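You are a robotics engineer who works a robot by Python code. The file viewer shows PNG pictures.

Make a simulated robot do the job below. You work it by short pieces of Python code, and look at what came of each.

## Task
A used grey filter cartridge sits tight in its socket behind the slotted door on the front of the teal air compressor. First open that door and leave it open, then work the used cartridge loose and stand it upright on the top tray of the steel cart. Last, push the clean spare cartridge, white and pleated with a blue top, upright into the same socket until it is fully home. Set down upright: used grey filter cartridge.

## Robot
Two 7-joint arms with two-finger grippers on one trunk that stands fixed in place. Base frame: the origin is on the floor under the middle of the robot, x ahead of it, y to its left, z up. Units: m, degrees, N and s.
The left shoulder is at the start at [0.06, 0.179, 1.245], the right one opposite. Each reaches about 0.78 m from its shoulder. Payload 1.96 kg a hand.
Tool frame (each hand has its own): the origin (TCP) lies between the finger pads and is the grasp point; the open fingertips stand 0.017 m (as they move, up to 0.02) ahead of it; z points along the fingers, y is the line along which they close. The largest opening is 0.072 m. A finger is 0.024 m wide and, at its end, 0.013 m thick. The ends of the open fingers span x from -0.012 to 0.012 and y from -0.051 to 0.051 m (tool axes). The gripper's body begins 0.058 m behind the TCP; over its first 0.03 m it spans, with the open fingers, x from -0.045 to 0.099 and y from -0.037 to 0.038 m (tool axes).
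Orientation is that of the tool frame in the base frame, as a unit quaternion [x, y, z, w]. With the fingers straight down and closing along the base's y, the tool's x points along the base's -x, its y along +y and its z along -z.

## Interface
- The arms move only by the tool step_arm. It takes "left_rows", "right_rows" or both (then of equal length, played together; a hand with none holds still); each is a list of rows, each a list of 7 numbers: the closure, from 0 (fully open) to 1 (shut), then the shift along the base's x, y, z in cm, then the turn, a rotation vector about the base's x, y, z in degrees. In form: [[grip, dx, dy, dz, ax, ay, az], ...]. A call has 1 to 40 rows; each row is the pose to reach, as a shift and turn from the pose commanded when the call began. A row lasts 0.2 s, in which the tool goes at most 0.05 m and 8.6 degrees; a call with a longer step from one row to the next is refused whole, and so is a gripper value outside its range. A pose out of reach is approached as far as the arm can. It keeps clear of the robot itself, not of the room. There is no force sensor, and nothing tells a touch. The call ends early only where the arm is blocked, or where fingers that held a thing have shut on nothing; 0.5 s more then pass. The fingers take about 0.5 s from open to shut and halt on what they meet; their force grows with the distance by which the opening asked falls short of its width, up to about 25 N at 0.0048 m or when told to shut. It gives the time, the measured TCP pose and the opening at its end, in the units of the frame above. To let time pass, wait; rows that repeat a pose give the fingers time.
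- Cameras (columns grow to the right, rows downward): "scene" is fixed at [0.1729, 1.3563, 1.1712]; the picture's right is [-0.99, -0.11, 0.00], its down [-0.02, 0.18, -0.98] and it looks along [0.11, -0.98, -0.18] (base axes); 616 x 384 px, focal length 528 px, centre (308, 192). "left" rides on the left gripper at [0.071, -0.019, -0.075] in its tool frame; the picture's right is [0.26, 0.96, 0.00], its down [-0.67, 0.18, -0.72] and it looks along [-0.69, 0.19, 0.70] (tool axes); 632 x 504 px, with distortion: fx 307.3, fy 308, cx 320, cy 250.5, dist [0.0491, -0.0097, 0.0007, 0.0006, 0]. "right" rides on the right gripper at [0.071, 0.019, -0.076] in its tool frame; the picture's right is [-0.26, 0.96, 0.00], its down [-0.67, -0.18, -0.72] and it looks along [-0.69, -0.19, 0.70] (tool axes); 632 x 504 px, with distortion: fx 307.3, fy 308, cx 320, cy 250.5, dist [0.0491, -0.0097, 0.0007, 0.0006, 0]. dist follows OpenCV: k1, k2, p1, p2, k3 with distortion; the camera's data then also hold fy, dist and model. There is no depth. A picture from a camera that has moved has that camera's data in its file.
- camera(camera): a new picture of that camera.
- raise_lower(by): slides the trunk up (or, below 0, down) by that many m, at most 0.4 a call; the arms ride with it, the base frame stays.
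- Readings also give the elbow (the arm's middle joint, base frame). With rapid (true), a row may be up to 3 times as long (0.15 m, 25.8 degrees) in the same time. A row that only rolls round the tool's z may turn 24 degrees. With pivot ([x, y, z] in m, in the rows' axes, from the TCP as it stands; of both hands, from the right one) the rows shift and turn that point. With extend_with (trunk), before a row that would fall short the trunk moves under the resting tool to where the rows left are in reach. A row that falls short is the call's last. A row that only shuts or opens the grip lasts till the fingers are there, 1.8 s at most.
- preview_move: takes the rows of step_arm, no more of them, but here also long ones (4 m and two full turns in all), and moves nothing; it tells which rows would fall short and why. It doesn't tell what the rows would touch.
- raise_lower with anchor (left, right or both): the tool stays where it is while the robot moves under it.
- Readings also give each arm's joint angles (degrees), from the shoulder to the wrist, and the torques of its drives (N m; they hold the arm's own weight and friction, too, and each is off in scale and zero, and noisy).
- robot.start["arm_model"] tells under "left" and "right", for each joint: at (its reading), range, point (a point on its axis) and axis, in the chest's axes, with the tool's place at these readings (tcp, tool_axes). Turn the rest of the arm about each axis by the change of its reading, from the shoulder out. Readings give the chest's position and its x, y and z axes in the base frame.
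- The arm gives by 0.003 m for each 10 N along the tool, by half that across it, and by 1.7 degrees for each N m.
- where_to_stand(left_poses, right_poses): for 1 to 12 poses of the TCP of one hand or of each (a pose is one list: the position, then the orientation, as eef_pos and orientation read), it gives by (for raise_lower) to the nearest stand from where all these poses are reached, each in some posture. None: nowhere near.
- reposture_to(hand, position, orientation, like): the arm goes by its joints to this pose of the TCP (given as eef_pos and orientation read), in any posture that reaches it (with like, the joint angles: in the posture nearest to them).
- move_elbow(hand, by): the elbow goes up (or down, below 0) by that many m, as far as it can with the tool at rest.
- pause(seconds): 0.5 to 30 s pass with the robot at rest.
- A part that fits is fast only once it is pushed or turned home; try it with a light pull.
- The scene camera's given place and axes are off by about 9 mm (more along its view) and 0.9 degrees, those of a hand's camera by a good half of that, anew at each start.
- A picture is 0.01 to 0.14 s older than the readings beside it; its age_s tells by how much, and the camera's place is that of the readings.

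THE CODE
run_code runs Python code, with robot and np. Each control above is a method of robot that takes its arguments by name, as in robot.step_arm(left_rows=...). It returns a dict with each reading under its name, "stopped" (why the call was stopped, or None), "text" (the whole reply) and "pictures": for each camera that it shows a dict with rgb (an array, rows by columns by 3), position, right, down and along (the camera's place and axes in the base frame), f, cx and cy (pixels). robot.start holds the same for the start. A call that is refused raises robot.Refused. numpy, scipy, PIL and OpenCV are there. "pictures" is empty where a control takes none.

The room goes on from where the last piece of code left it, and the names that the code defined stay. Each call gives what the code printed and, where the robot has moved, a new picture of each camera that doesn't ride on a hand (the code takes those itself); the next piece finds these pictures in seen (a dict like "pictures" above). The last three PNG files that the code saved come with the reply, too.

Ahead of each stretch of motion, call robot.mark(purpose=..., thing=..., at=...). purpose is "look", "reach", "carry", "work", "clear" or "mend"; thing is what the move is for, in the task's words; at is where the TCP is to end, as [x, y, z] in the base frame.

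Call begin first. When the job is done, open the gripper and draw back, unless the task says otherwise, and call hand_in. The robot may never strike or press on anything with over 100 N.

Request:
begin()

```text
The code runs in /workdir/runs/start0.
t: 0.0
left_eef_pos: [0.325, 0.4368, 1.1527]
left_orientation: [0.0, 1.0, -0.001, -0.001]
left_grip_width: 0.0722
left_joint angles: [40.4, 13.4, -4.3, 113.0, 1.2, 53.6, -45.2]
left_joint torques: [-0.31, -9.41, 0.24, -5.12, -0.09, 0.0, -0.06]
left_elbow: [0.1297, 0.2435, 1.4963]
right_eef_pos: [0.4019, -0.0135, 1.1498]
right_orientation: [-0.001, 1.0, 0.001, -0.001]
right_grip_width: 0.0719
right_joint angles: [-24.1, 15.2, 1.7, 110.8, -0.5, 53.9, 26.0]
right_joint torques: [-0.49, -9.97, 0.05, -4.95, -0.02, -0.11, 0.01]
right_elbow: [0.1552, -0.1319, 1.495]
trunk travel left (down, up): [-0.79, 0.2]
chest position: [0.001, 0.0014, 1.2451]
chest axes: [[1.0, 0.0004, -0.0013], [-0.0004, 1.0, -0.0011], [0.0013, 0.0011, 1.0]]
at 0 s; pictures: scene
```

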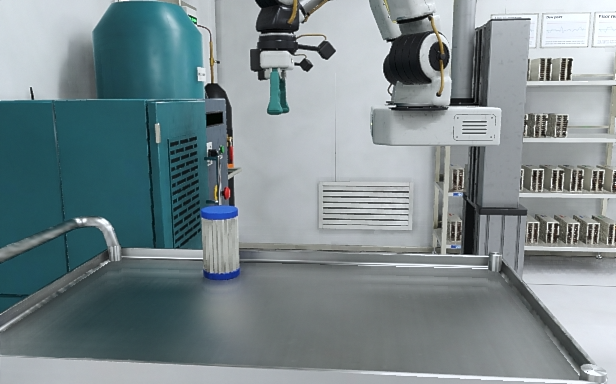

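```python
from PIL import Image
import cv2
print(robot.start.keys())
print(robot.start['arm_model'])
P={}
def snap(c,name=None,scale=2):
    r=robot.camera(camera=c)
    p=r['pictures'][c]
    name=name or c
    P[name]=p
    im=Image.fromarray(p['rgb'])
    im=im.resize((im.width*scale,im.height*scale),Image.LANCZOS)
    im.save(name+'.png')
    return p
for c in ['scene','left','right']:
    p=snap(c,c+'0')
    print({k:v for k,v in p.items() if k!='rgb'})
```

```text
dict_keys(['stopped', 'text', 't', 'left_eef_pos', 'left_orientation', 'left_grip_width', 'left_joint angles', 'left_joint torques', 'left_elbow', 'right_eef_pos', 'right_orientation', 'right_grip_width', 'right_joint angles', 'right_joint torques', 'right_elbow', 'trunk travel left (down, up)', 'chest position', 'chest axes', 'pictures', 'arm_model'])
{'left': {'at': [40.36, 13.39, -4.27, 113.05, 1.24, 53.59, -45.22], 'range': [[-129.0, 129.0], [-18.0, 155.0], [-147.0, 147.0], [2.0, 147.0], [-164.0, 164.0], [-115.0, 55.0], [-172.0, 172.0]], 'point': [[0.0585, 0.1773, -0.0993], [0.0584, 0.1772, 0.0007], [0.0726, 0.1893, 0.0795], [0.1296, 0.2411, 0.2554], [0.2014, 0.3124, 0.224], [0.3222, 0.4342, 0.0979], [0.3223, 0.4343, 0.0279]], 'axis': [[-0.0013, -0.0011, 1.0], [-0.6476, 0.762, 0.0], [-0.1752, -0.1489, -0.9732], [-0.701, 0.713, 0.0171], [-0.5676, -0.5722, 0.592], [-0.7101, 0.7041, -0.0003], [-0.0016, -0.0012, 1.0]], 'slides': [False, False, False, False, False, False, False], 'tcp': [0.3225, 0.4345, -0.0901], 'tool_axes': [[-1.0, -0.0004, -0.0016], [-0.0004, 1.0, 0.0012], [0.0016, 0.0012, -1.0]]}, 'right': {'at': [-24.08, 15.2, 1.71, 110.83, -0.49, 53.95, 25.99], 'range': [[-129.0, 129.0], [-18.0, 155.0], [-147.0, 147.0], [2.0, 147.0], [-164.0, 164.0], [-115.0, 55.0], [-172.0, 172.0]], 'point': [[0.0585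, -0.1798, -0.0997], [0.0584, -0.1799, 0.0003], [0.0777, -0.1713, 0.0785], [0.1527, -0.1367, 0.2519], [0.2439, -0.0925, 0.2211], [0.3988, -0.0167, 0.0961], [0.3988, -0.0166, 0.0261]], 'axis': [[0.0013, 0.0011, -1.0], [-0.4081, 0.9129, 0.0005], [0.2381, 0.106, 0.9654], [-0.4342, 0.9008, 0.0082], [0.7273, 0.3559, -0.5868], [-0.4387, 0.8986, 0.0013], [0.0013, 0.0021, -1.0]], 'slides': [False, False, False, False, False, False, False], 'tcp': [0.399, -0.0163, -0.0919], 'tool_axes': [[-1.0, -0.0006, -0.0013], [-0.0006, 1.0, 0.0021], [0.0013, 0.0021, -1.0]]}}
{'position': array([0.1729, 1.3563, 1.1712]), 'right': array([-0.9937, -0.1122,  0.    ]), 'down': array([-0.0204,  0.1809, -0.9833]), 'along': array([ 0.1104, -0.9771, -0.182 ]), 'f': 527.5, 'cx': 308.0, 'cy': 192.0, 'age_s': 0.028}
{'position': array([0.2544, 0.4183, 1.2277]), 'right': array([-2.609e-01,  9.654e-01,  4.000e-04]), 'down': array([0.6757, 0.1823, 0.7142]), 'along': array([ 0.6894,  0.1866, -0.6999]), 'f': 307.3, 'cx': 320.0, 'cy': 250.5, 'fy': 308.0, 'dist': array([ 0.0491, -0.0097,  0.0007,  0.0006,  0.    ]), 'model': 'radial', 'age_s': 0.022}
{'position': array([0.3314, 0.0058, 1.2271]), 'right': array([ 0.2621,  0.965 , -0.0014]), 'down': array([ 0.6741, -0.1821,  0.7159]), 'along': array([ 0.6906, -0.1886, -0.6982]), 'f': 307.3, 'cx': 320.0, 'cy': 250.5, 'fy': 308.0, 'dist': array([ 0.0491, -0.0097,  0.0007,  0.0006,  0.    ]), 'model': 'radial', 'age_s': 0.041}
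at 0 s; pictures: scene0.png, left0.png, right0.png
```

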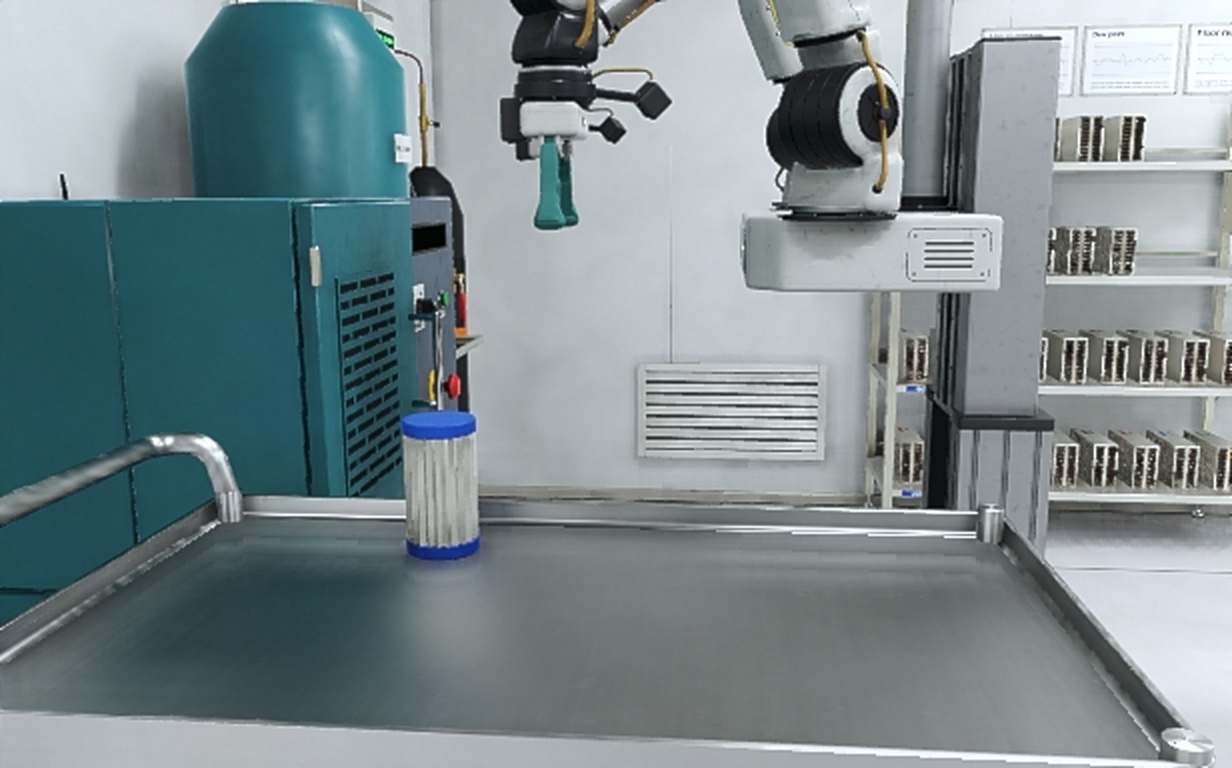

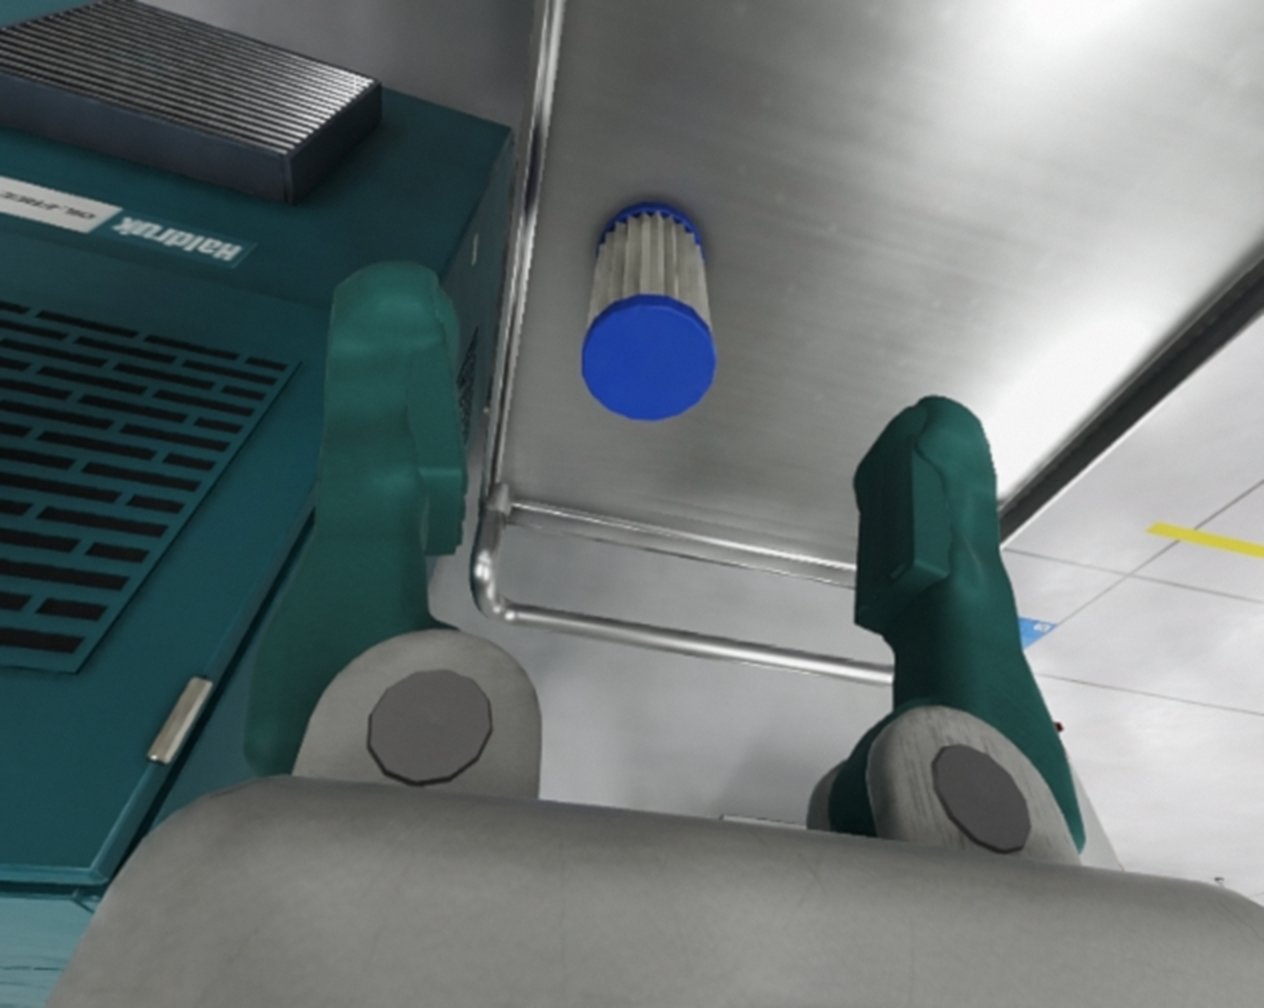

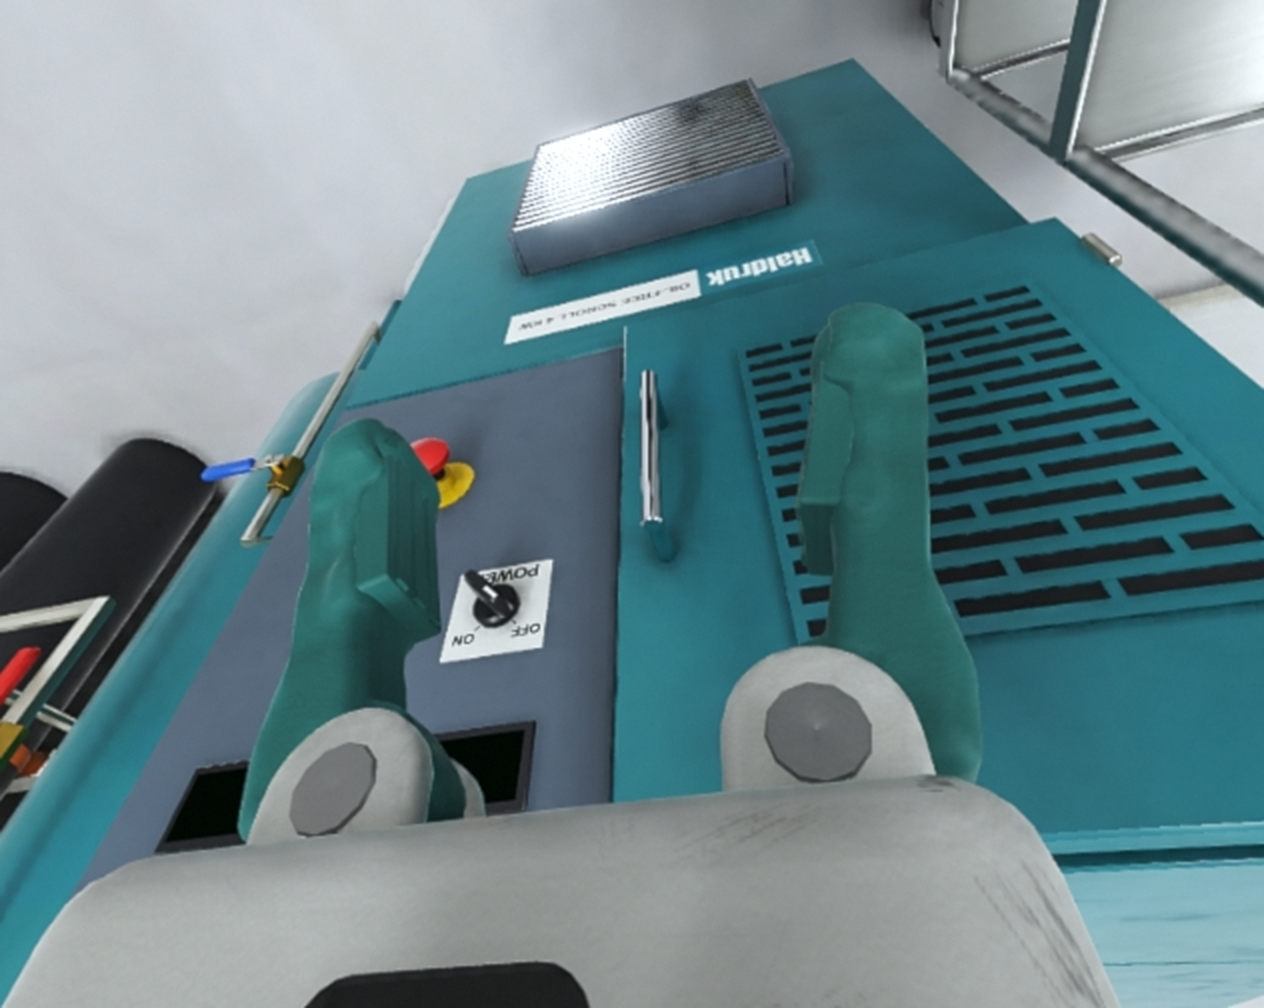

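```python
from scipy.spatial.transform import Rotation as Rot
np.set_printoptions(precision=4,suppress=True,linewidth=150)
def KD(p):
    K=np.array([[p['f'],0,p['cx']],[0,p.get('fy',p['f']),p['cy']],[0,0,1.]])
    return K,np.array(p.get('dist',np.zeros(5)),float)
def ray(p,uv):
    if isinstance(p,str): p=P[p]
    K,D=KD(p)
    n=cv2.undistortPoints(np.array([[uv]],float),K,D)[0,0]
    d=n[0]*p['right']+n[1]*p['down']+p['along']
    return np.array(p['position']),d/np.linalg.norm(d)
def proj(p,X):
    if isinstance(p,str): p=P[p]
    K,D=KD(p)
    X=np.atleast_2d(X)-p['position']
    Xc=np.stack([X@p['right'],X@p['down'],X@p['along']],1)
    return cv2.projectPoints(Xc,np.zeros(3),np.zeros(3),K,D)[0][:,0]
def tri(*obs):
    A=np.zeros((3,3));b=np.zeros(3);R=[]
    for p,uv in obs:
        o,d=ray(p,uv);M=np.eye(3)-np.outer(d,d);A+=M;b+=M@o;R.append((o,d,M))
    X=np.linalg.solve(A,b)
    return X,[round(float(np.linalg.norm(M@(X-o))),4) for o,d,M in R]
def plane(p,uv,ax,val):
    o,d=ray(p,uv);t=(val-o[ax])/d[ax];return o+t*d
def crop(name,x0,y0,x1,y1,s=6,out='crop.png',grid=10):
    im=P[name]['rgb'][y0:y1,x0:x1]
    im=cv2.resize(im,None,fx=s,fy=s,interpolation=cv2.INTER_CUBIC).copy()
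    if grid:
        for x in range((x0//grid+1)*grid,x1,grid):
            X=int((x-x0+.5)*s);cv2.line(im,(X,0),(X,8),(255,255,0),1);cv2.putText(im,str(x),(X-12,20),0,.35,(255,255,0),1)
        for y in range((y0//grid+1)*grid,y1,grid):
            Y=int((y-y0+.5)*s);cv2.line(im,(0,Y),(8,Y),(255,255,0),1);cv2.putText(im,str(y),(10,Y+4),0,.35,(255,255,0),1)
    Image.fromarray(im).save(out)
h=lambda x,y:((x+.5)/2-.5,(y+.5)/2-.5)
print('hinge up',tri(('left0',h(180,720)),('scene0',h(316,265))))
print('blue top',tri(('left0',h(649,363)),('scene0',h(439,417))))
print('label',tri(('left0',h(237,267)),('right0',h(821,263))))
print('label2',tri(('left0',h(258,243)),('right0',h(813,240))))
print('box corner',tri(('left0',h(289,153)),('right0',h(786,152))))
print('grid corner',tri(('left0',h(303,360)),('right0',h(1030,279))))
print('handle top',tri(('scene0',h(438,311)),('right0',h(651,522))))
print('handle bot',tri(('scene0',h(438,408)),('right0',h(648,372))))
print('estop',tri(('scene0',h(455,386)),('right0',h(430,452))))
print('cart post',tri(('scene0',h(229,493)),('left0',h(497,497))))
print('door top corner',tri(('scene0',h(311,205)),('left0',h(100,882))))
crop('scene0',140,80,260,290,5,'c1.png')
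crop('right0',280,140,420,320,6,'c2.png')
```

```text
hinge up (array([0.6145, 0.2726, 1.0869]), [0.0056, 0.0056])
blue top (array([0.4243, 0.4679, 0.9691]), [0.008, 0.008])
label (array([0.6395, 0.1045, 0.6243]), [0.0061, 0.0061])
label2 (array([0.6364, 0.1056, 0.5766]), [0.007, 0.007])
box corner (array([0.5858, 0.1007, 0.4602]), [0.0071, 0.0071])
grid corner (array([0.6102, 0.2235, 0.7845]), [0.0059, 0.0059])
handle top (array([ 0.5762, -0.0537,  1.0032]), [0.0045, 0.0045])
handle bot (array([ 0.5763, -0.0528,  0.8659]), [0.0083, 0.0083])
estop (array([ 0.6032, -0.238 ,  0.8633]), [0.0066, 0.0066])
cart post (array([0.6562, 0.3993, 0.8664]), [0.0139, 0.0139])
door top corner (array([0.618 , 0.274 , 1.1529]), [0.002, 0.002])
at 0 s; pictures: c1.png, c2.png
```

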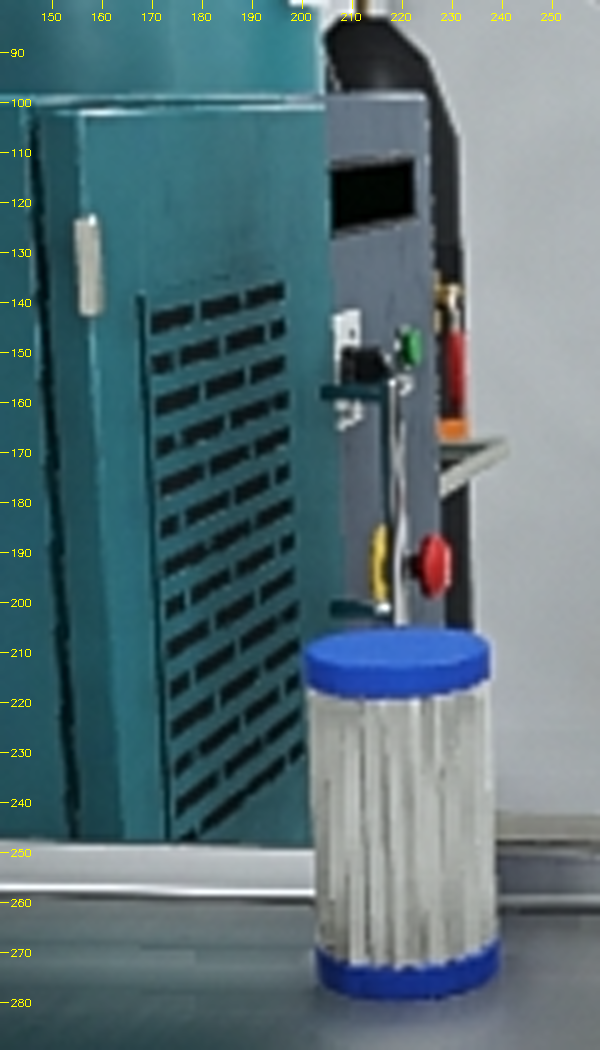

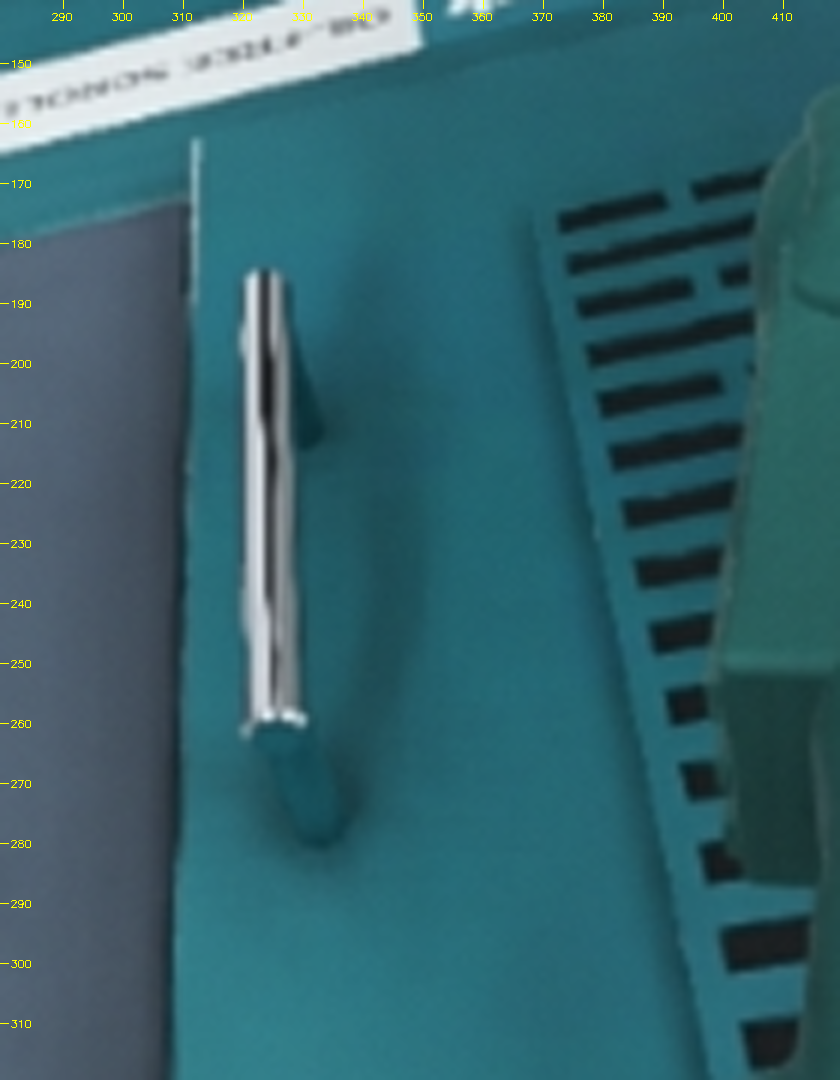

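```python
crop('left0',0,80,200,470,3,'c1.png',20)
crop('right0',340,10,632,200,4,'c2.png',20)
crop('left0',220,80,400,330,4,'c3.png',10)
```

```text
at 0 s; pictures: c1.png, c2.png, c3.png
```

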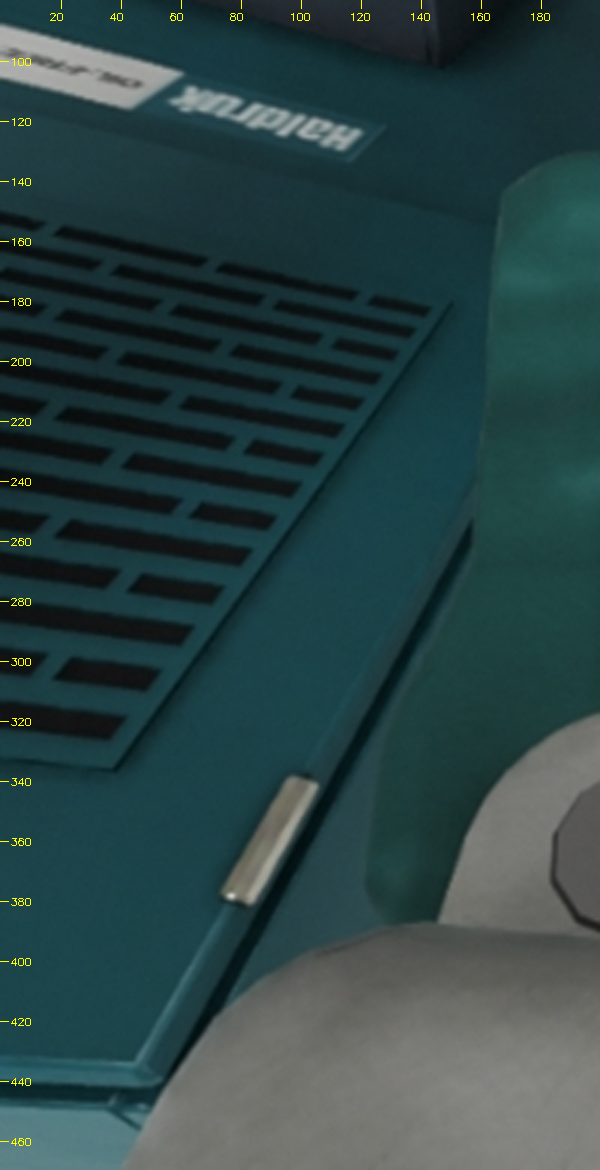

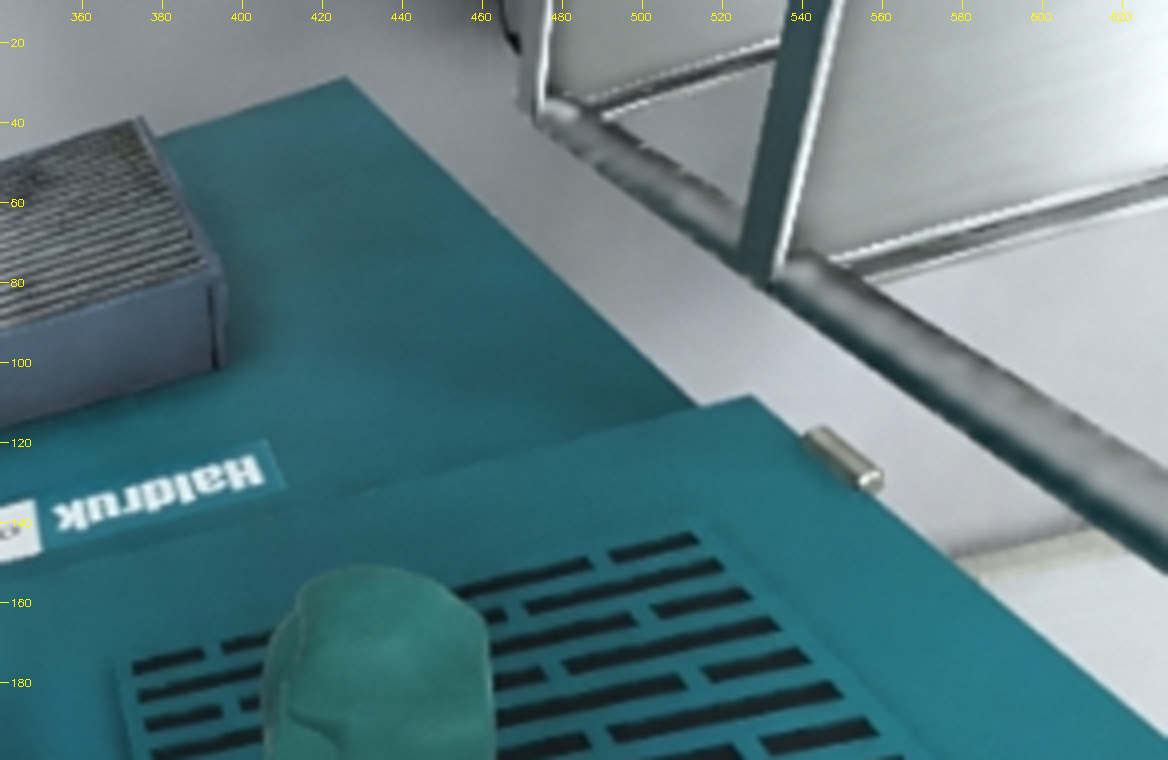

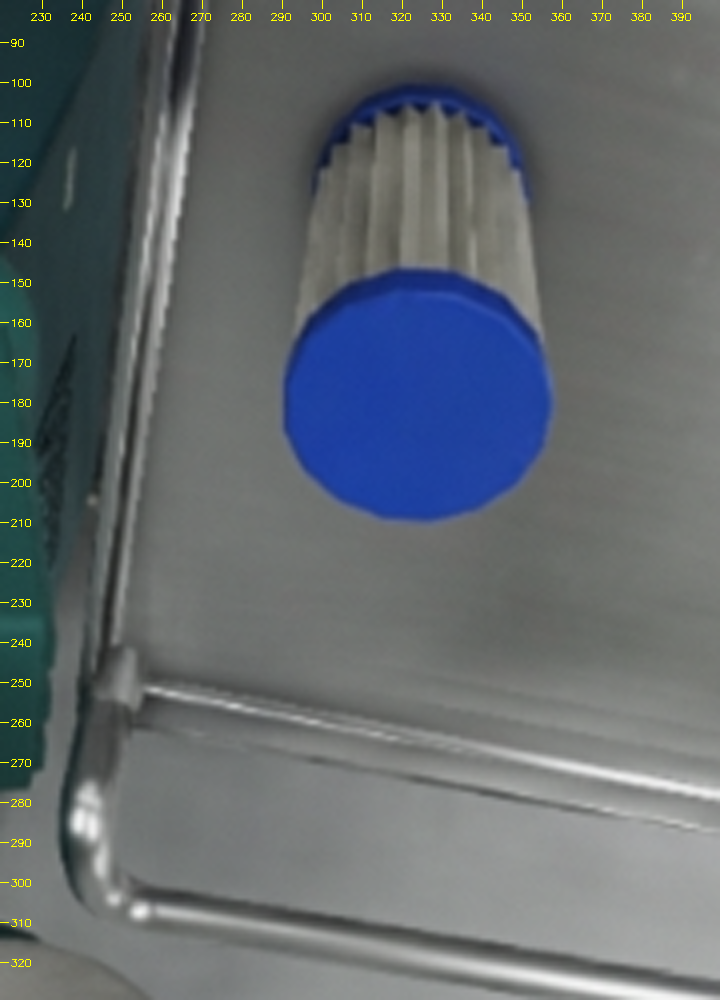

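```python
from scipy.optimize import least_squares
CAL={c:np.zeros(6) for c in ['scene','left','right']}
def camof(n): return [c for c in CAL if n.startswith(c)][0]
def corr(n,cal=None):
    cal=cal or CAL
    p=dict(P[n]);x=cal[camof(n)]
    R=np.stack([p['right'],p['down'],p['along']],1)
    p['position']=p['position']+R@x[:3]
    R=R@Rot.from_rotvec(x[3:]).as_matrix()
    p['right'],p['down'],p['along']=R.T
    return p
OBS={
'hinge_top':[('left0',(78.5,378.5)),('scene0',(157.3,123))],
'hinge_bot':[('left0',(100,341)),('scene0',(158,142))],
'blue':[('left0',(324,181)),('scene0',(219.2,209))],
'lab1':[('left0',(118,133.5)),('right0',(410.5,131))],
'lab2':[('left0',(128,121.5)),('right0',(406,119.5))],
'lab3':[('left0',(45,116)),('right0',(349.7,147.5))],
'lab4':[('left0',(60.5,104)),('right0',(348.3,134.5))],
'slot_b':[('left0',(144,182.5)),('right0',(512,142))],
'slot_b2':[('left0',(121.5,180.5)),('right0',(493.3,150))],
'slot_b3':[('left0',(120.5,177)),('right0',(486,148.5))],
'slot_5':[('left0',(122,212.5)),('right0',(539.5,171))],
'slot_5b':[('left0',(96.5,211.5)),('right0',(517.5,180))],
'slot_t':[('left0',(36,326.5)),('scene0',(169.7,142.5))],
'door_c':[('left0',(47,438)),('scene0',(155.3,101.7))],
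'foot':[('left0',(255.5,63.5)),('right0',(426.3,28.7))],
'boxc':[('left0',(146,102)),('right0',(394,102))],
'h_top':[('right0',(325.3,260.5)),('scene0',(218,155.5))],
'h_s1':[('right0',(333,276.5)),('scene0',(204.3,157.8))],
'h_s2':[('right0',(330.5,211)),('scene0',(206,201))],
'estop':[('scene0',(227.5,192.5)),('right0',(215,226))],
}
def BA(extra=None,verbose=True):
    names=list(OBS);cams=list(CAL)
    X0=[tri(*OBS[n])[0] for n in names]
    x0=np.concatenate([np.concatenate([CAL[c] for c in cams])]+X0)
    def f(x):
        cal={c:x[6*i:6*i+6] for i,c in enumerate(cams)}
        X=dict(zip(names,x[18:].reshape(-1,3)));r=[];cp={}
        for n in names:
            for pn,uv in OBS[n]:
                if pn not in cp: cp[pn]=corr(pn,cal)
                r+=list((proj(cp[pn],X[n])[0]-uv)/0.8)
        for c in cams:
            s=1 if c=='scene' else .55
            r+=list(cal[c][:3]/(np.array([.005,.005,.008])*s))+list(cal[c][3:]/np.radians(.6*s))
        if extra: r+=list(extra(X))
        return np.array(r)
    s=least_squares(f,x0,x_scale=0.01)
    for i,c in enumerate(cams): CAL[c]=s.x[6*i:6*i+6]
    X=dict(zip(names,s.x[18:].reshape(-1,3)))
    if verbose:
        for c in cams: print(c,CAL[c][:3]*1000,np.degrees(CAL[c][3:]))
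        k=0
        for n in names:
            m=2*len(OBS[n]);print(n,X[n],np.round(s.fun[k:k+m]*.8,1));k+=m
    return X
ex=lambda X:[(X['slot_b'][0]-X['slot_t'][0])/.001,(X['slot_b'][1]-X['slot_t'][1])/.001,(X['h_s1'][0]-X['h_s2'][0])/.001,(X['h_s1'][1]-X['h_s2'][1])/.001,(X['lab1'][2]-X['lab3'][2])/.001]
X=BA(ex)
S=corr('scene0');L=corr('left0');Rr=corr('right0')
b=X['blue']
print('spare bottom front',plane(S,(221,279),1,b[1]+.03))
print('spare width',plane(S,(200.5,212),1,b[1]),plane(S,(237.7,212),1,b[1]), np.linalg.norm(plane(L,(290.3,180),2,b[2])-plane(L,(357.5,180),2,b[2])))
for uv in [(114.5,247),(495,253),(594,370),(10,356)]: print('cart',plane(S,uv,2,.885))
for uv in [(248,248),(260,110),(274,2),(500,262),(630,128)]: print('cartL',plane(L,uv,2,.88))
for uv in [(312,162),(308,320),(527,108),(550,124)]: print('doorR',plane(Rr,uv,0,.616))
```

```text
scene [ 2.7558  0.5767 -5.1753] [-0.1485  0.5082 -0.1286]
left [-2.346   2.0923  3.4467] [-0.1236 -0.2427 -0.2527]
right [ 0.5202 -1.9363 -3.2848] [ 0.2962  0.0891 -0.098 ]
hinge_top [0.6034 0.2753 1.1067] [0.  0.2 0.2 0.5]
hinge_bot [0.6047 0.2748 1.068 ] [ 0.  -0.1 -0.1 -0.3]
blue [0.4212 0.4635 0.9671] [-0.   0.2  0.3  0.2]
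lab1 [0.6314 0.1069 0.6393] [-0.1 -0.   0.1  0.1]
lab2 [0.6283 0.1068 0.5929] [-0.   0.1 -0.1 -0.1]
lab3 [ 0.6327 -0.0138  0.6394] [ 0.1  0.2 -0.2 -0.2]
lab4 [ 0.6285 -0.0125  0.5913] [-0.   0.1 -0.  -0.1]
slot_b [0.6025 0.2165 0.8033] [-0.4 -0.6  0.2  0.2]
slot_b2 [0.602  0.1887 0.8122] [-0.   0.1 -0.  -0.1]
slot_b3 [0.6036 0.1829 0.8021] [ 0.  -0.1  0.   0.1]
slot_5 [0.6027 0.2171 0.8802] [-0.   0.1 -0.  -0.1]
slot_5b [0.6024 0.1891 0.8885] [-0.   0.3 -0.1 -0.3]
slot_t [0.6021 0.2161 1.0614] [ 0.1  0.  -0.5 -0.2]
door_c [0.606  0.2756 1.1535] [-0.  -0.2 -0.2 -0.6]
foot [0.6318 0.2784 0.0056] [ 0.  -0.1  0.   0.1]
boxc [0.6328 0.1    0.4826] [-0.   0.1 -0.1 -0.1]
h_top [ 0.566  -0.0512  1.0016] [-0.  -0.1 -0.1 -0.1]
h_s1 [ 0.6033 -0.0512  0.9942] [0.  0.  0.5 0. ]
h_s2 [ 0.603  -0.0512  0.871 ] [0.1 0.4 0.3 0.5]
estop [ 0.5901 -0.2332  0.8634] [-0.2 -0.1 -0.  -0.1]
spare bottom front [0.4138 0.4935 0.8477]
spare width [0.4564 0.4635 0.9611] [0.3884 0.4635 0.963 ] 0.06569113996047393
cart [0.6306 0.4467 0.885 ]
cart [-0.0754  0.4022  0.885 ]
cart [-0.0787  0.8193  0.885 ]
cart [0.5516 0.8594 0.885 ]
cartL [0.6276 0.3952 0.88  ]
cartL [0.4078 0.3872 0.88  ]
cartL [0.314  0.3883 0.88  ]
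cartL [0.5494 0.8001 0.88  ]
cartL [0.3235 0.7879 0.88  ]
doorR [ 0.616  -0.087   0.6918]
doorR [ 0.616  -0.0846  1.04  ]
doorR [0.616  0.2829 0.6938]
doorR [0.616  0.287  0.7582]
at 0 s; pictures: none, as the robot has not moved
```

```python
R0=Rot.from_matrix(np.diag([-1.,1,-1]))
def ori(yaw,pitch): return Rot.from_euler('z',yaw,degrees=True)*Rot.from_euler('y',pitch-90,degrees=True)*R0
CMD={h:[np.array(robot.start[h+'_eef_pos']),Rot.from_quat(robot.start[h+'_orientation']),0.] for h in ['left','right']}
LAST=robot.start
def torows(h,poses):
    p0,r0,_=CMD[h]
    return [[float(g)]+[float(v) for v in (np.array(p)-p0)*100]+[float(v) for v in (r*r0.inv()).as_rotvec(degrees=True)] for p,r,g in poses]
def show(r,hands=('left',)):
    print('t',r['t'],'stopped',r['stopped'])
    for h in hands:
        print(h,np.array(r[h+'_eef_pos']),'err mm',(np.array(r[h+'_eef_pos'])-CMD[h][0])*1000,'rot',(Rot.from_quat(r[h+'_orientation'])*CMD[h][1].inv()).as_rotvec(degrees=True),'w',r[h+'_grip_width'])
        print('  q',r[h+'_joint angles'],'tau',r[h+'_joint torques'],'elbow',r[h+'_elbow'],'chest',r['chest position'])
def go(left=None,right=None,**kw):
    global LAST
    a={}
    if left: a['left_rows']=torows('left',left)
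    if right: a['right_rows']=torows('right',right)
    r=robot.step_arm(**a,**kw);LAST=r
    if left: CMD['left']=[np.array(left[-1][0],float),left[-1][1],left[-1][2]]
    if right: CMD['right']=[np.array(right[-1][0],float),right[-1][1],right[-1][2]]
    show(r,[h for h,v in (('left',left),('right',right)) if v])
    if r['stopped']: print(r['text'])
    return r
from scipy.interpolate import PchipInterpolator
def path(h,wps,n=None,v=.04,w=7.,start=None,ease=.25):
    W=[start or CMD[h]]+list(wps);r0=W[0][1]
    A=np.array([list(p)+list((r*r0.inv()).as_rotvec(degrees=True))+[g] for p,r,g in W])
    d=np.diff(A,axis=0);s=np.r_[0,np.cumsum(np.maximum(np.maximum(np.linalg.norm(d[:,:3],axis=1)/v,np.linalg.norm(d[:,3:6],axis=1)/w),1e-3))]
    f=PchipInterpolator(s,A,axis=0)
    N=n or max(2,int(np.ceil(s[-1]*(1+ease))))
    while True:
        u=np.arange(N+1)/N;u=u-ease*np.sin(2*np.pi*u)/(2*np.pi)
        B=f(u*s[-1]);out=[(b[:3],Rot.from_rotvec(b[3:6],degrees=True)*r0,float(np.clip(b[6],0,1))) for b in B]
        if n or all(np.linalg.norm(a[0]-b[0])<.049 and np.degrees((a[1]*b[1].inv()).magnitude())<8.4 for a,b in zip(out,out[1:])): return out[1:]
        N+=1
def prev(left=None,right=None):
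    a={}
    if left: a['left_rows']=torows('left',left)
    if right: a['right_rows']=torows('right',right)
    r=robot.preview_move(**a);print(r['text']);return r
HINGE=np.array([.604,.275,0]);HAND=np.array([.566,-.051,.95])
def hpos(a): return HINGE+Rot.from_euler('z',-a,degrees=True).apply(HAND-HINGE)
for y0,y1,pt in [(-10,-70,35),(0,-90,35),(-10,-70,20)]:
    o=ori(y0,pt)
    L=[(HAND-.09*o.apply([0,0,1]),o,0),(HAND,o,0)]+[(hpos(a),ori(y0+(y1-y0)*a/90,pt),0) for a in range(10,91,10)]
    r=prev(L,[(np.array([.33,-.35,1.16]),ori(0,90),0)]*len(L))
print(r.keys())
```

```text
every row is in reach
every row is in reach
every row is in reach
dict_keys(['stopped', 'text', 'every row is in reach', 'pictures'])
at 0 s; pictures: scene
```

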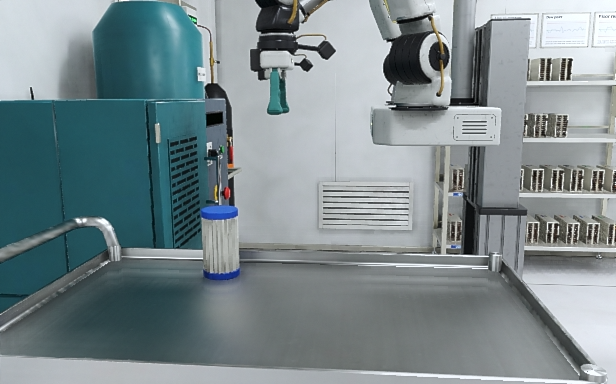

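```python
HAND=np.array([.566,-.051,.958])
o=ori(-10,40);pre=HAND-.075*o.apply([0,0,1])
Lp=path('left',[(np.array([.41,.17,1.09]),ori(-6,62),.2),(pre,o,.4)],v=.04)
Rp=path('right',[(np.array([.31,-.36,1.16]),ori(0,90),0)],v=.04)
Rp=Rp+[Rp[-1]]*(len(Lp)-len(Rp))
print(len(Lp))
robot.mark(purpose='reach',thing='slotted door handle',at=list(map(float,HAND)))
r=go(Lp,Rp)
snap('left','left1');snap('right','right1');snap('scene','scene1')
```

```text
17
t 4.5 stopped None
left [ 0.5087 -0.0416  1.0065] err mm [-0.7195 -0.5767  0.2909] rot [0.3035 0.0856 0.1327] w 0.0428
  q [-25.6, 46.0, 7.6, 113.1, 37.3, -33.8, -22.8] tau [-0.44, -12.93, 0.83, -3.38, -0.24, -0.75, -0.07] elbow [0.2575, 0.0797, 1.4069] chest [0.0017, -0.0008, 1.2445]
right [ 0.3087 -0.3603  1.1618] err mm [-1.3 -0.3  1.8] rot [0.1146 0.1146 0.1146] w 0.0719
  q [9.1, 0.7, -27.2, 126.9, 0.4, 52.5, -36.7] tau [-0.32, -6.28, 0.22, -5.05, 0.05, -0.09, -0.03] elbow [0.0936, -0.2, 1.5139] chest [0.0017, -0.0008, 1.2445]
at 5 s; pictures: scene, left1.png, right1.png, scene1.png
```

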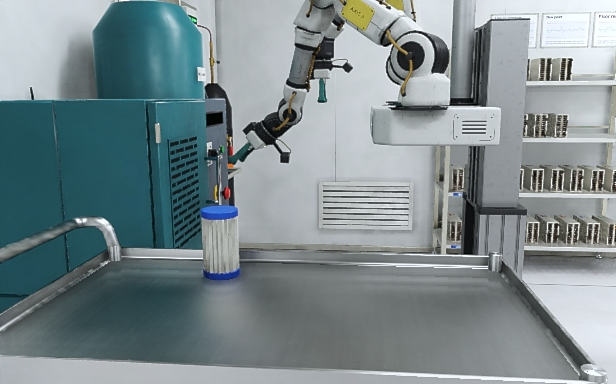

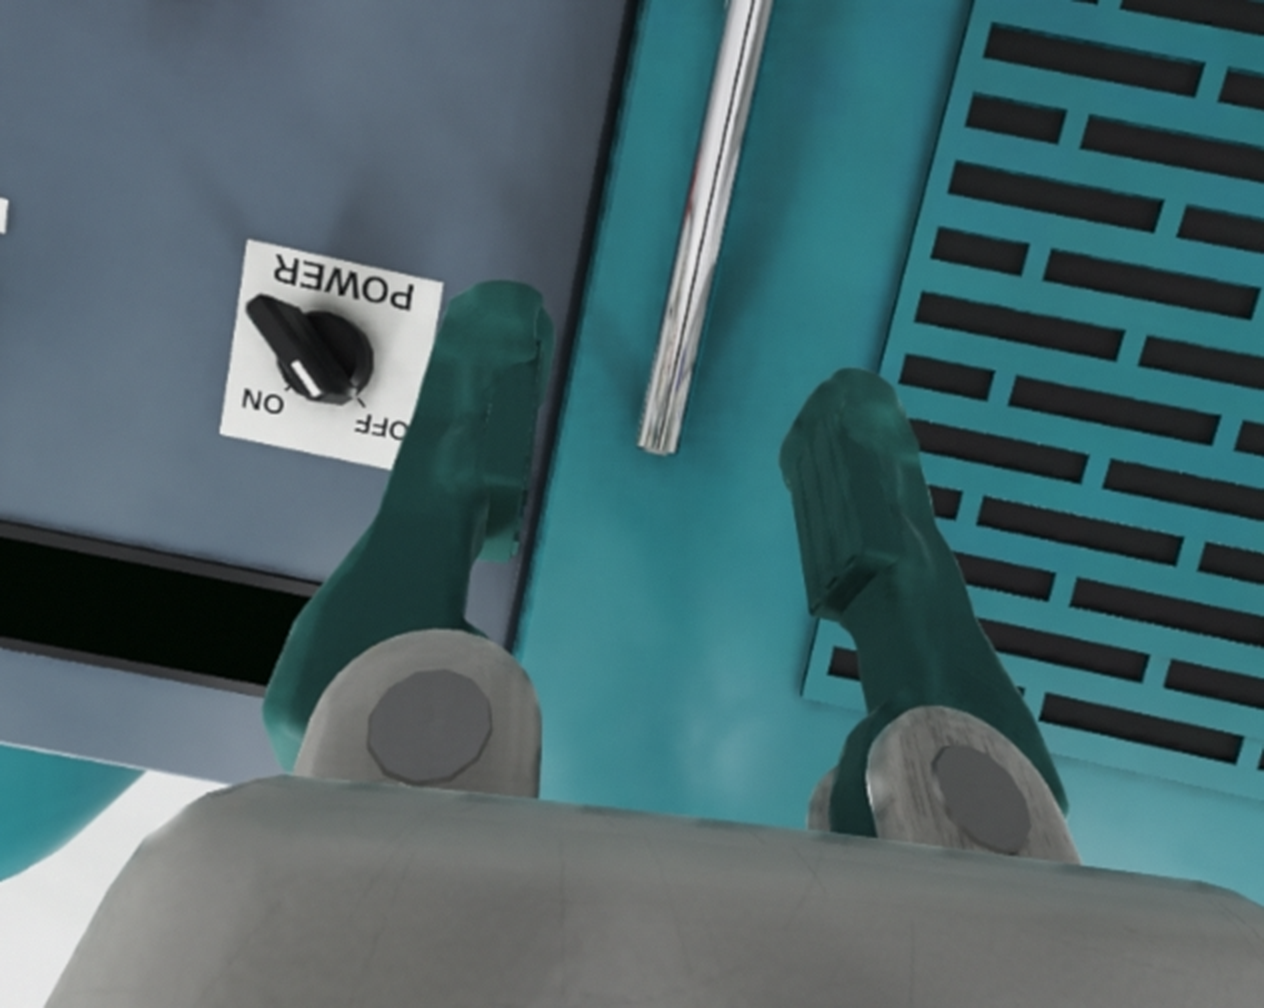

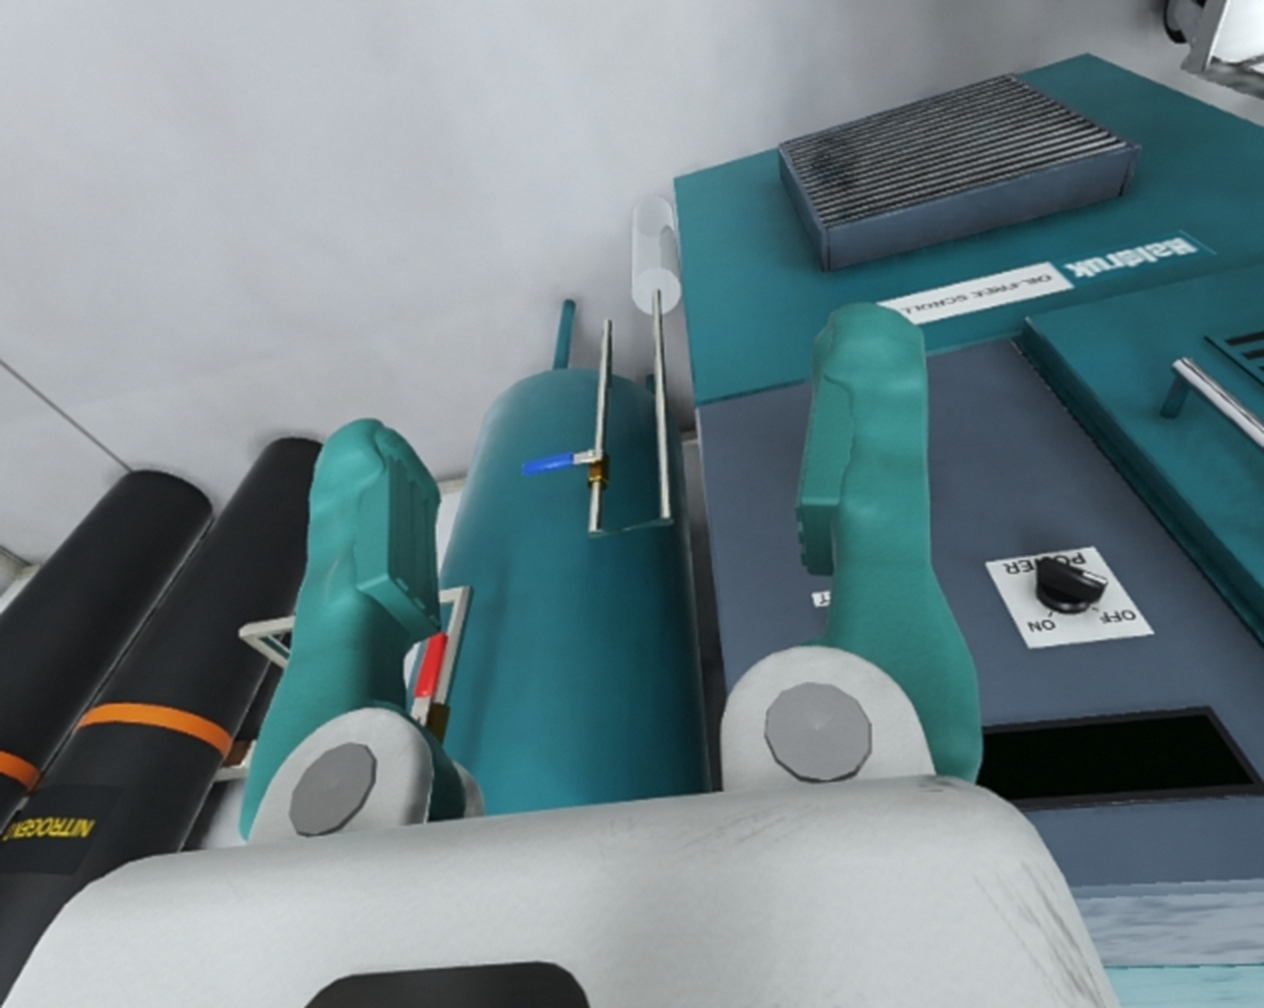

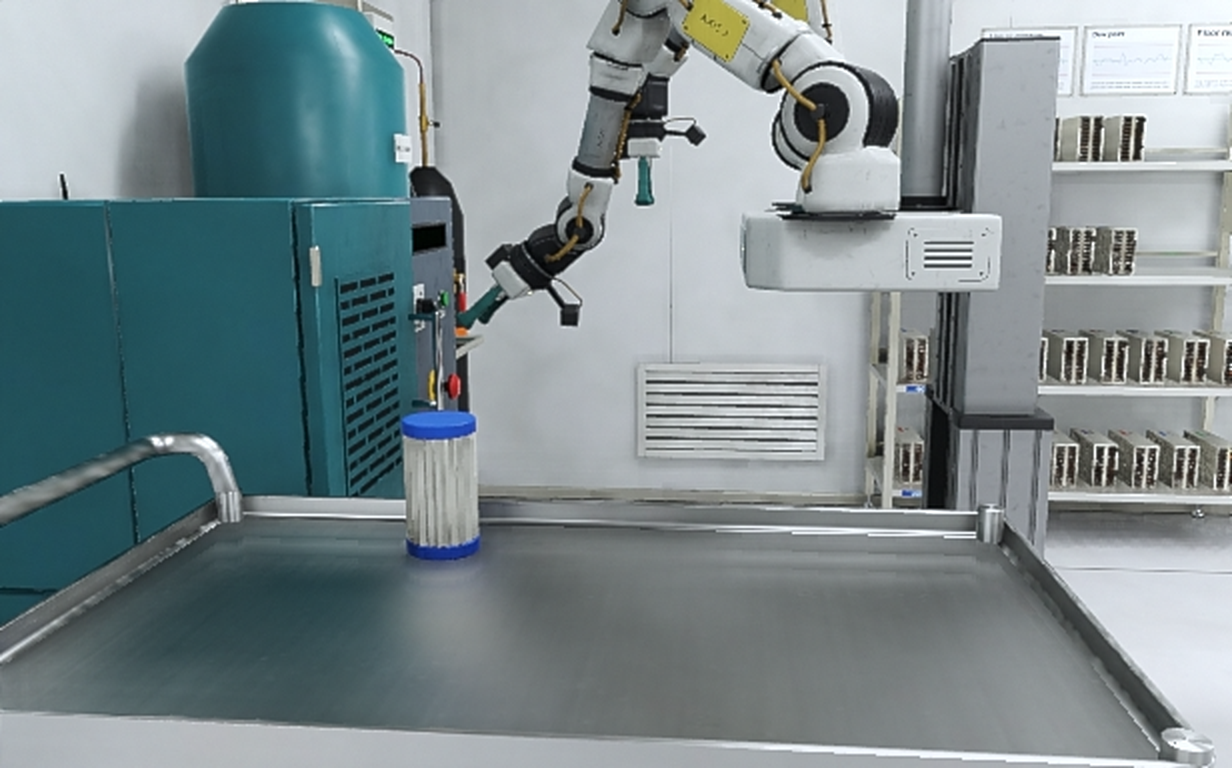

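```python
OBS['h_top'].append(('left1',h(657,451)))
OBS['pw1']=[('left1',h(247,239)),('right1',h(985,561)),('right0',h(461,572))]
OBS['pw2']=[('left1',h(443,282)),('right1',h(1094,546)),('right0',h(553,559))]
OBS['pw3']=[('left1',h(220,434)),('right1',h(1028,647)),('right0',h(440,662))]
OBS['pw4']=[('right1',h(1154,634)),('right0',h(543,648))]
OBS['lab3'].append(('right1',h(1075,287)));OBS['lab4'].append(('right1',h(1050,262)))
OBS['foot'].append(('right1',h(1088,53)))
OBS['foot2']=[('right1',h(674,178)),('right0',h(467,179))]
OBS['h_s2'].append(('right1',h(1169,413)))
OBS['door_br']=[('right1',h(1027,318)),('right0',(312,162.5))]
OBS['boxd']=[('right1',h(826,271)),('right0',h(525,276))]
X=BA(ex)
L1=corr('left1')
for uv in [h(657,451),h(749,2)]: print(plane(L1,uv,0,X['h_top'][0]))
print(plane(L1,h(724,5),0,.566)-plane(L1,h(770,14),0,.566))
print(plane(corr('right0'),(556.5,129),0,X['hinge_top'][0]))
```

```text
scene [ 2.8717 -2.4888 -1.0291] [-0.1555  0.5692  0.3427]
left [-5.9747  2.7955  2.2473] [-0.2475 -0.6267 -0.4398]
right [ 4.6892 -1.7471  0.5447] [0.4475 0.2146 0.2505]
hinge_top [0.6008 0.2715 1.1114] [0.  0.2 0.2 0.5]
hinge_bot [0.6027 0.2706 1.0729] [ 0.  -0.2 -0.2 -0.3]
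blue [0.4217 0.4575 0.9706] [-0.   0.   0.1  0. ]
lab1 [0.6202 0.1093 0.6662] [-0.8  0.2  0.8 -0. ]
lab2 [0.6184 0.1087 0.6185] [-0.   0.2 -0.1 -0.2]
lab3 [ 0.6203 -0.0055  0.6667] [ 0.2  0.1  0.4 -0.3 -0.7 -0.1]
lab4 [ 0.6174 -0.0056  0.6187] [ 0.1 -0.  -0.2  0.   0.1  0. ]
slot_b [0.5973 0.2142 0.8162] [-0.1 -0.3 -0.1  0.3]
slot_b2 [0.5957 0.187  0.826 ] [-0.   0.1 -0.  -0.1]
slot_b3 [0.5971 0.1814 0.8163] [ 0. -0.  0.  0.]
slot_5 [0.5973 0.2145 0.8909] [ 0. -0.  0.  0.]
slot_5b [0.5967 0.1872 0.8992] [-0.   0.2 -0.  -0.1]
slot_t [0.5974 0.2138 1.0677] [ 0.3 -0.2  0.2 -0.8]
door_c [0.6028 0.2722 1.1579] [-0.  -0.2 -0.1 -0.5]
foot [0.6172 0.2735 0.0746] [-0.2  0.   0.4 -0.3 -0.2  0.2]
boxc [0.6219 0.1026 0.5147] [-0.   0.2 -0.1 -0.2]
h_top [ 0.5621 -0.0455  1.0053] [-0.1 -0.2 -0.5  0.5 -0.   0.2]
h_s1 [ 0.5982 -0.0452  0.9987] [0.2 0.3 0.4 0.5]
h_s2 [ 0.5983 -0.0451  0.8786] [-0.1  0.6  0.4  0.2  0.  -0.4]
estop [ 0.5844 -0.2206  0.871 ] [-0.3 -0.2 -0.1 -0.2]
pw1 [ 0.6207 -0.1926  0.9643] [-0.3 -0.3  0.3  0.1  0.5  0.6]
pw2 [ 0.6221 -0.1273  0.9643] [ 0.1  0.4 -0.5  0.   0.1 -0.6]
pw3 [ 0.6226 -0.1935  1.0301] [ 0.  -0.2  0.2  0.2 -0.2  0. ]
pw4 [ 0.6236 -0.1274  1.0309] [ 0.   0.2 -0.  -0.2]
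foot2 [ 0.6117 -0.3686  0.0795] [ 0.   0.5 -0.  -0.5]
door_br [ 0.5982 -0.0744  0.7295] [-0.  -0.1  0.   0.1]
boxd [ 0.6159 -0.2046  0.5228] [ 0.   0.5 -0.  -0.4]
[ 0.5621 -0.0455  1.0052]
[ 0.5621 -0.0459  0.8996]
[ 0.     -0.0112  0.0002]
[0.6008 0.2737 0.805 ]
at 5 s; pictures: none, as the robot has not moved
```

```python
def bright(n,g=.55):
    P[n+'b']=dict(P[n]);P[n+'b']['rgb']=(255*(P[n]['rgb']/255.)**g).astype(np.uint8);return n+'b'
crop(bright('left0'),150,120,550,440,3,'c1.png',20)
crop(bright('right0'),100,120,500,440,3,'c2.png',20)
crop('scene0',250,50,310,125,10,'c3.png',10)
```

```text
at 5 s; pictures: c1.png, c2.png, c3.png
```

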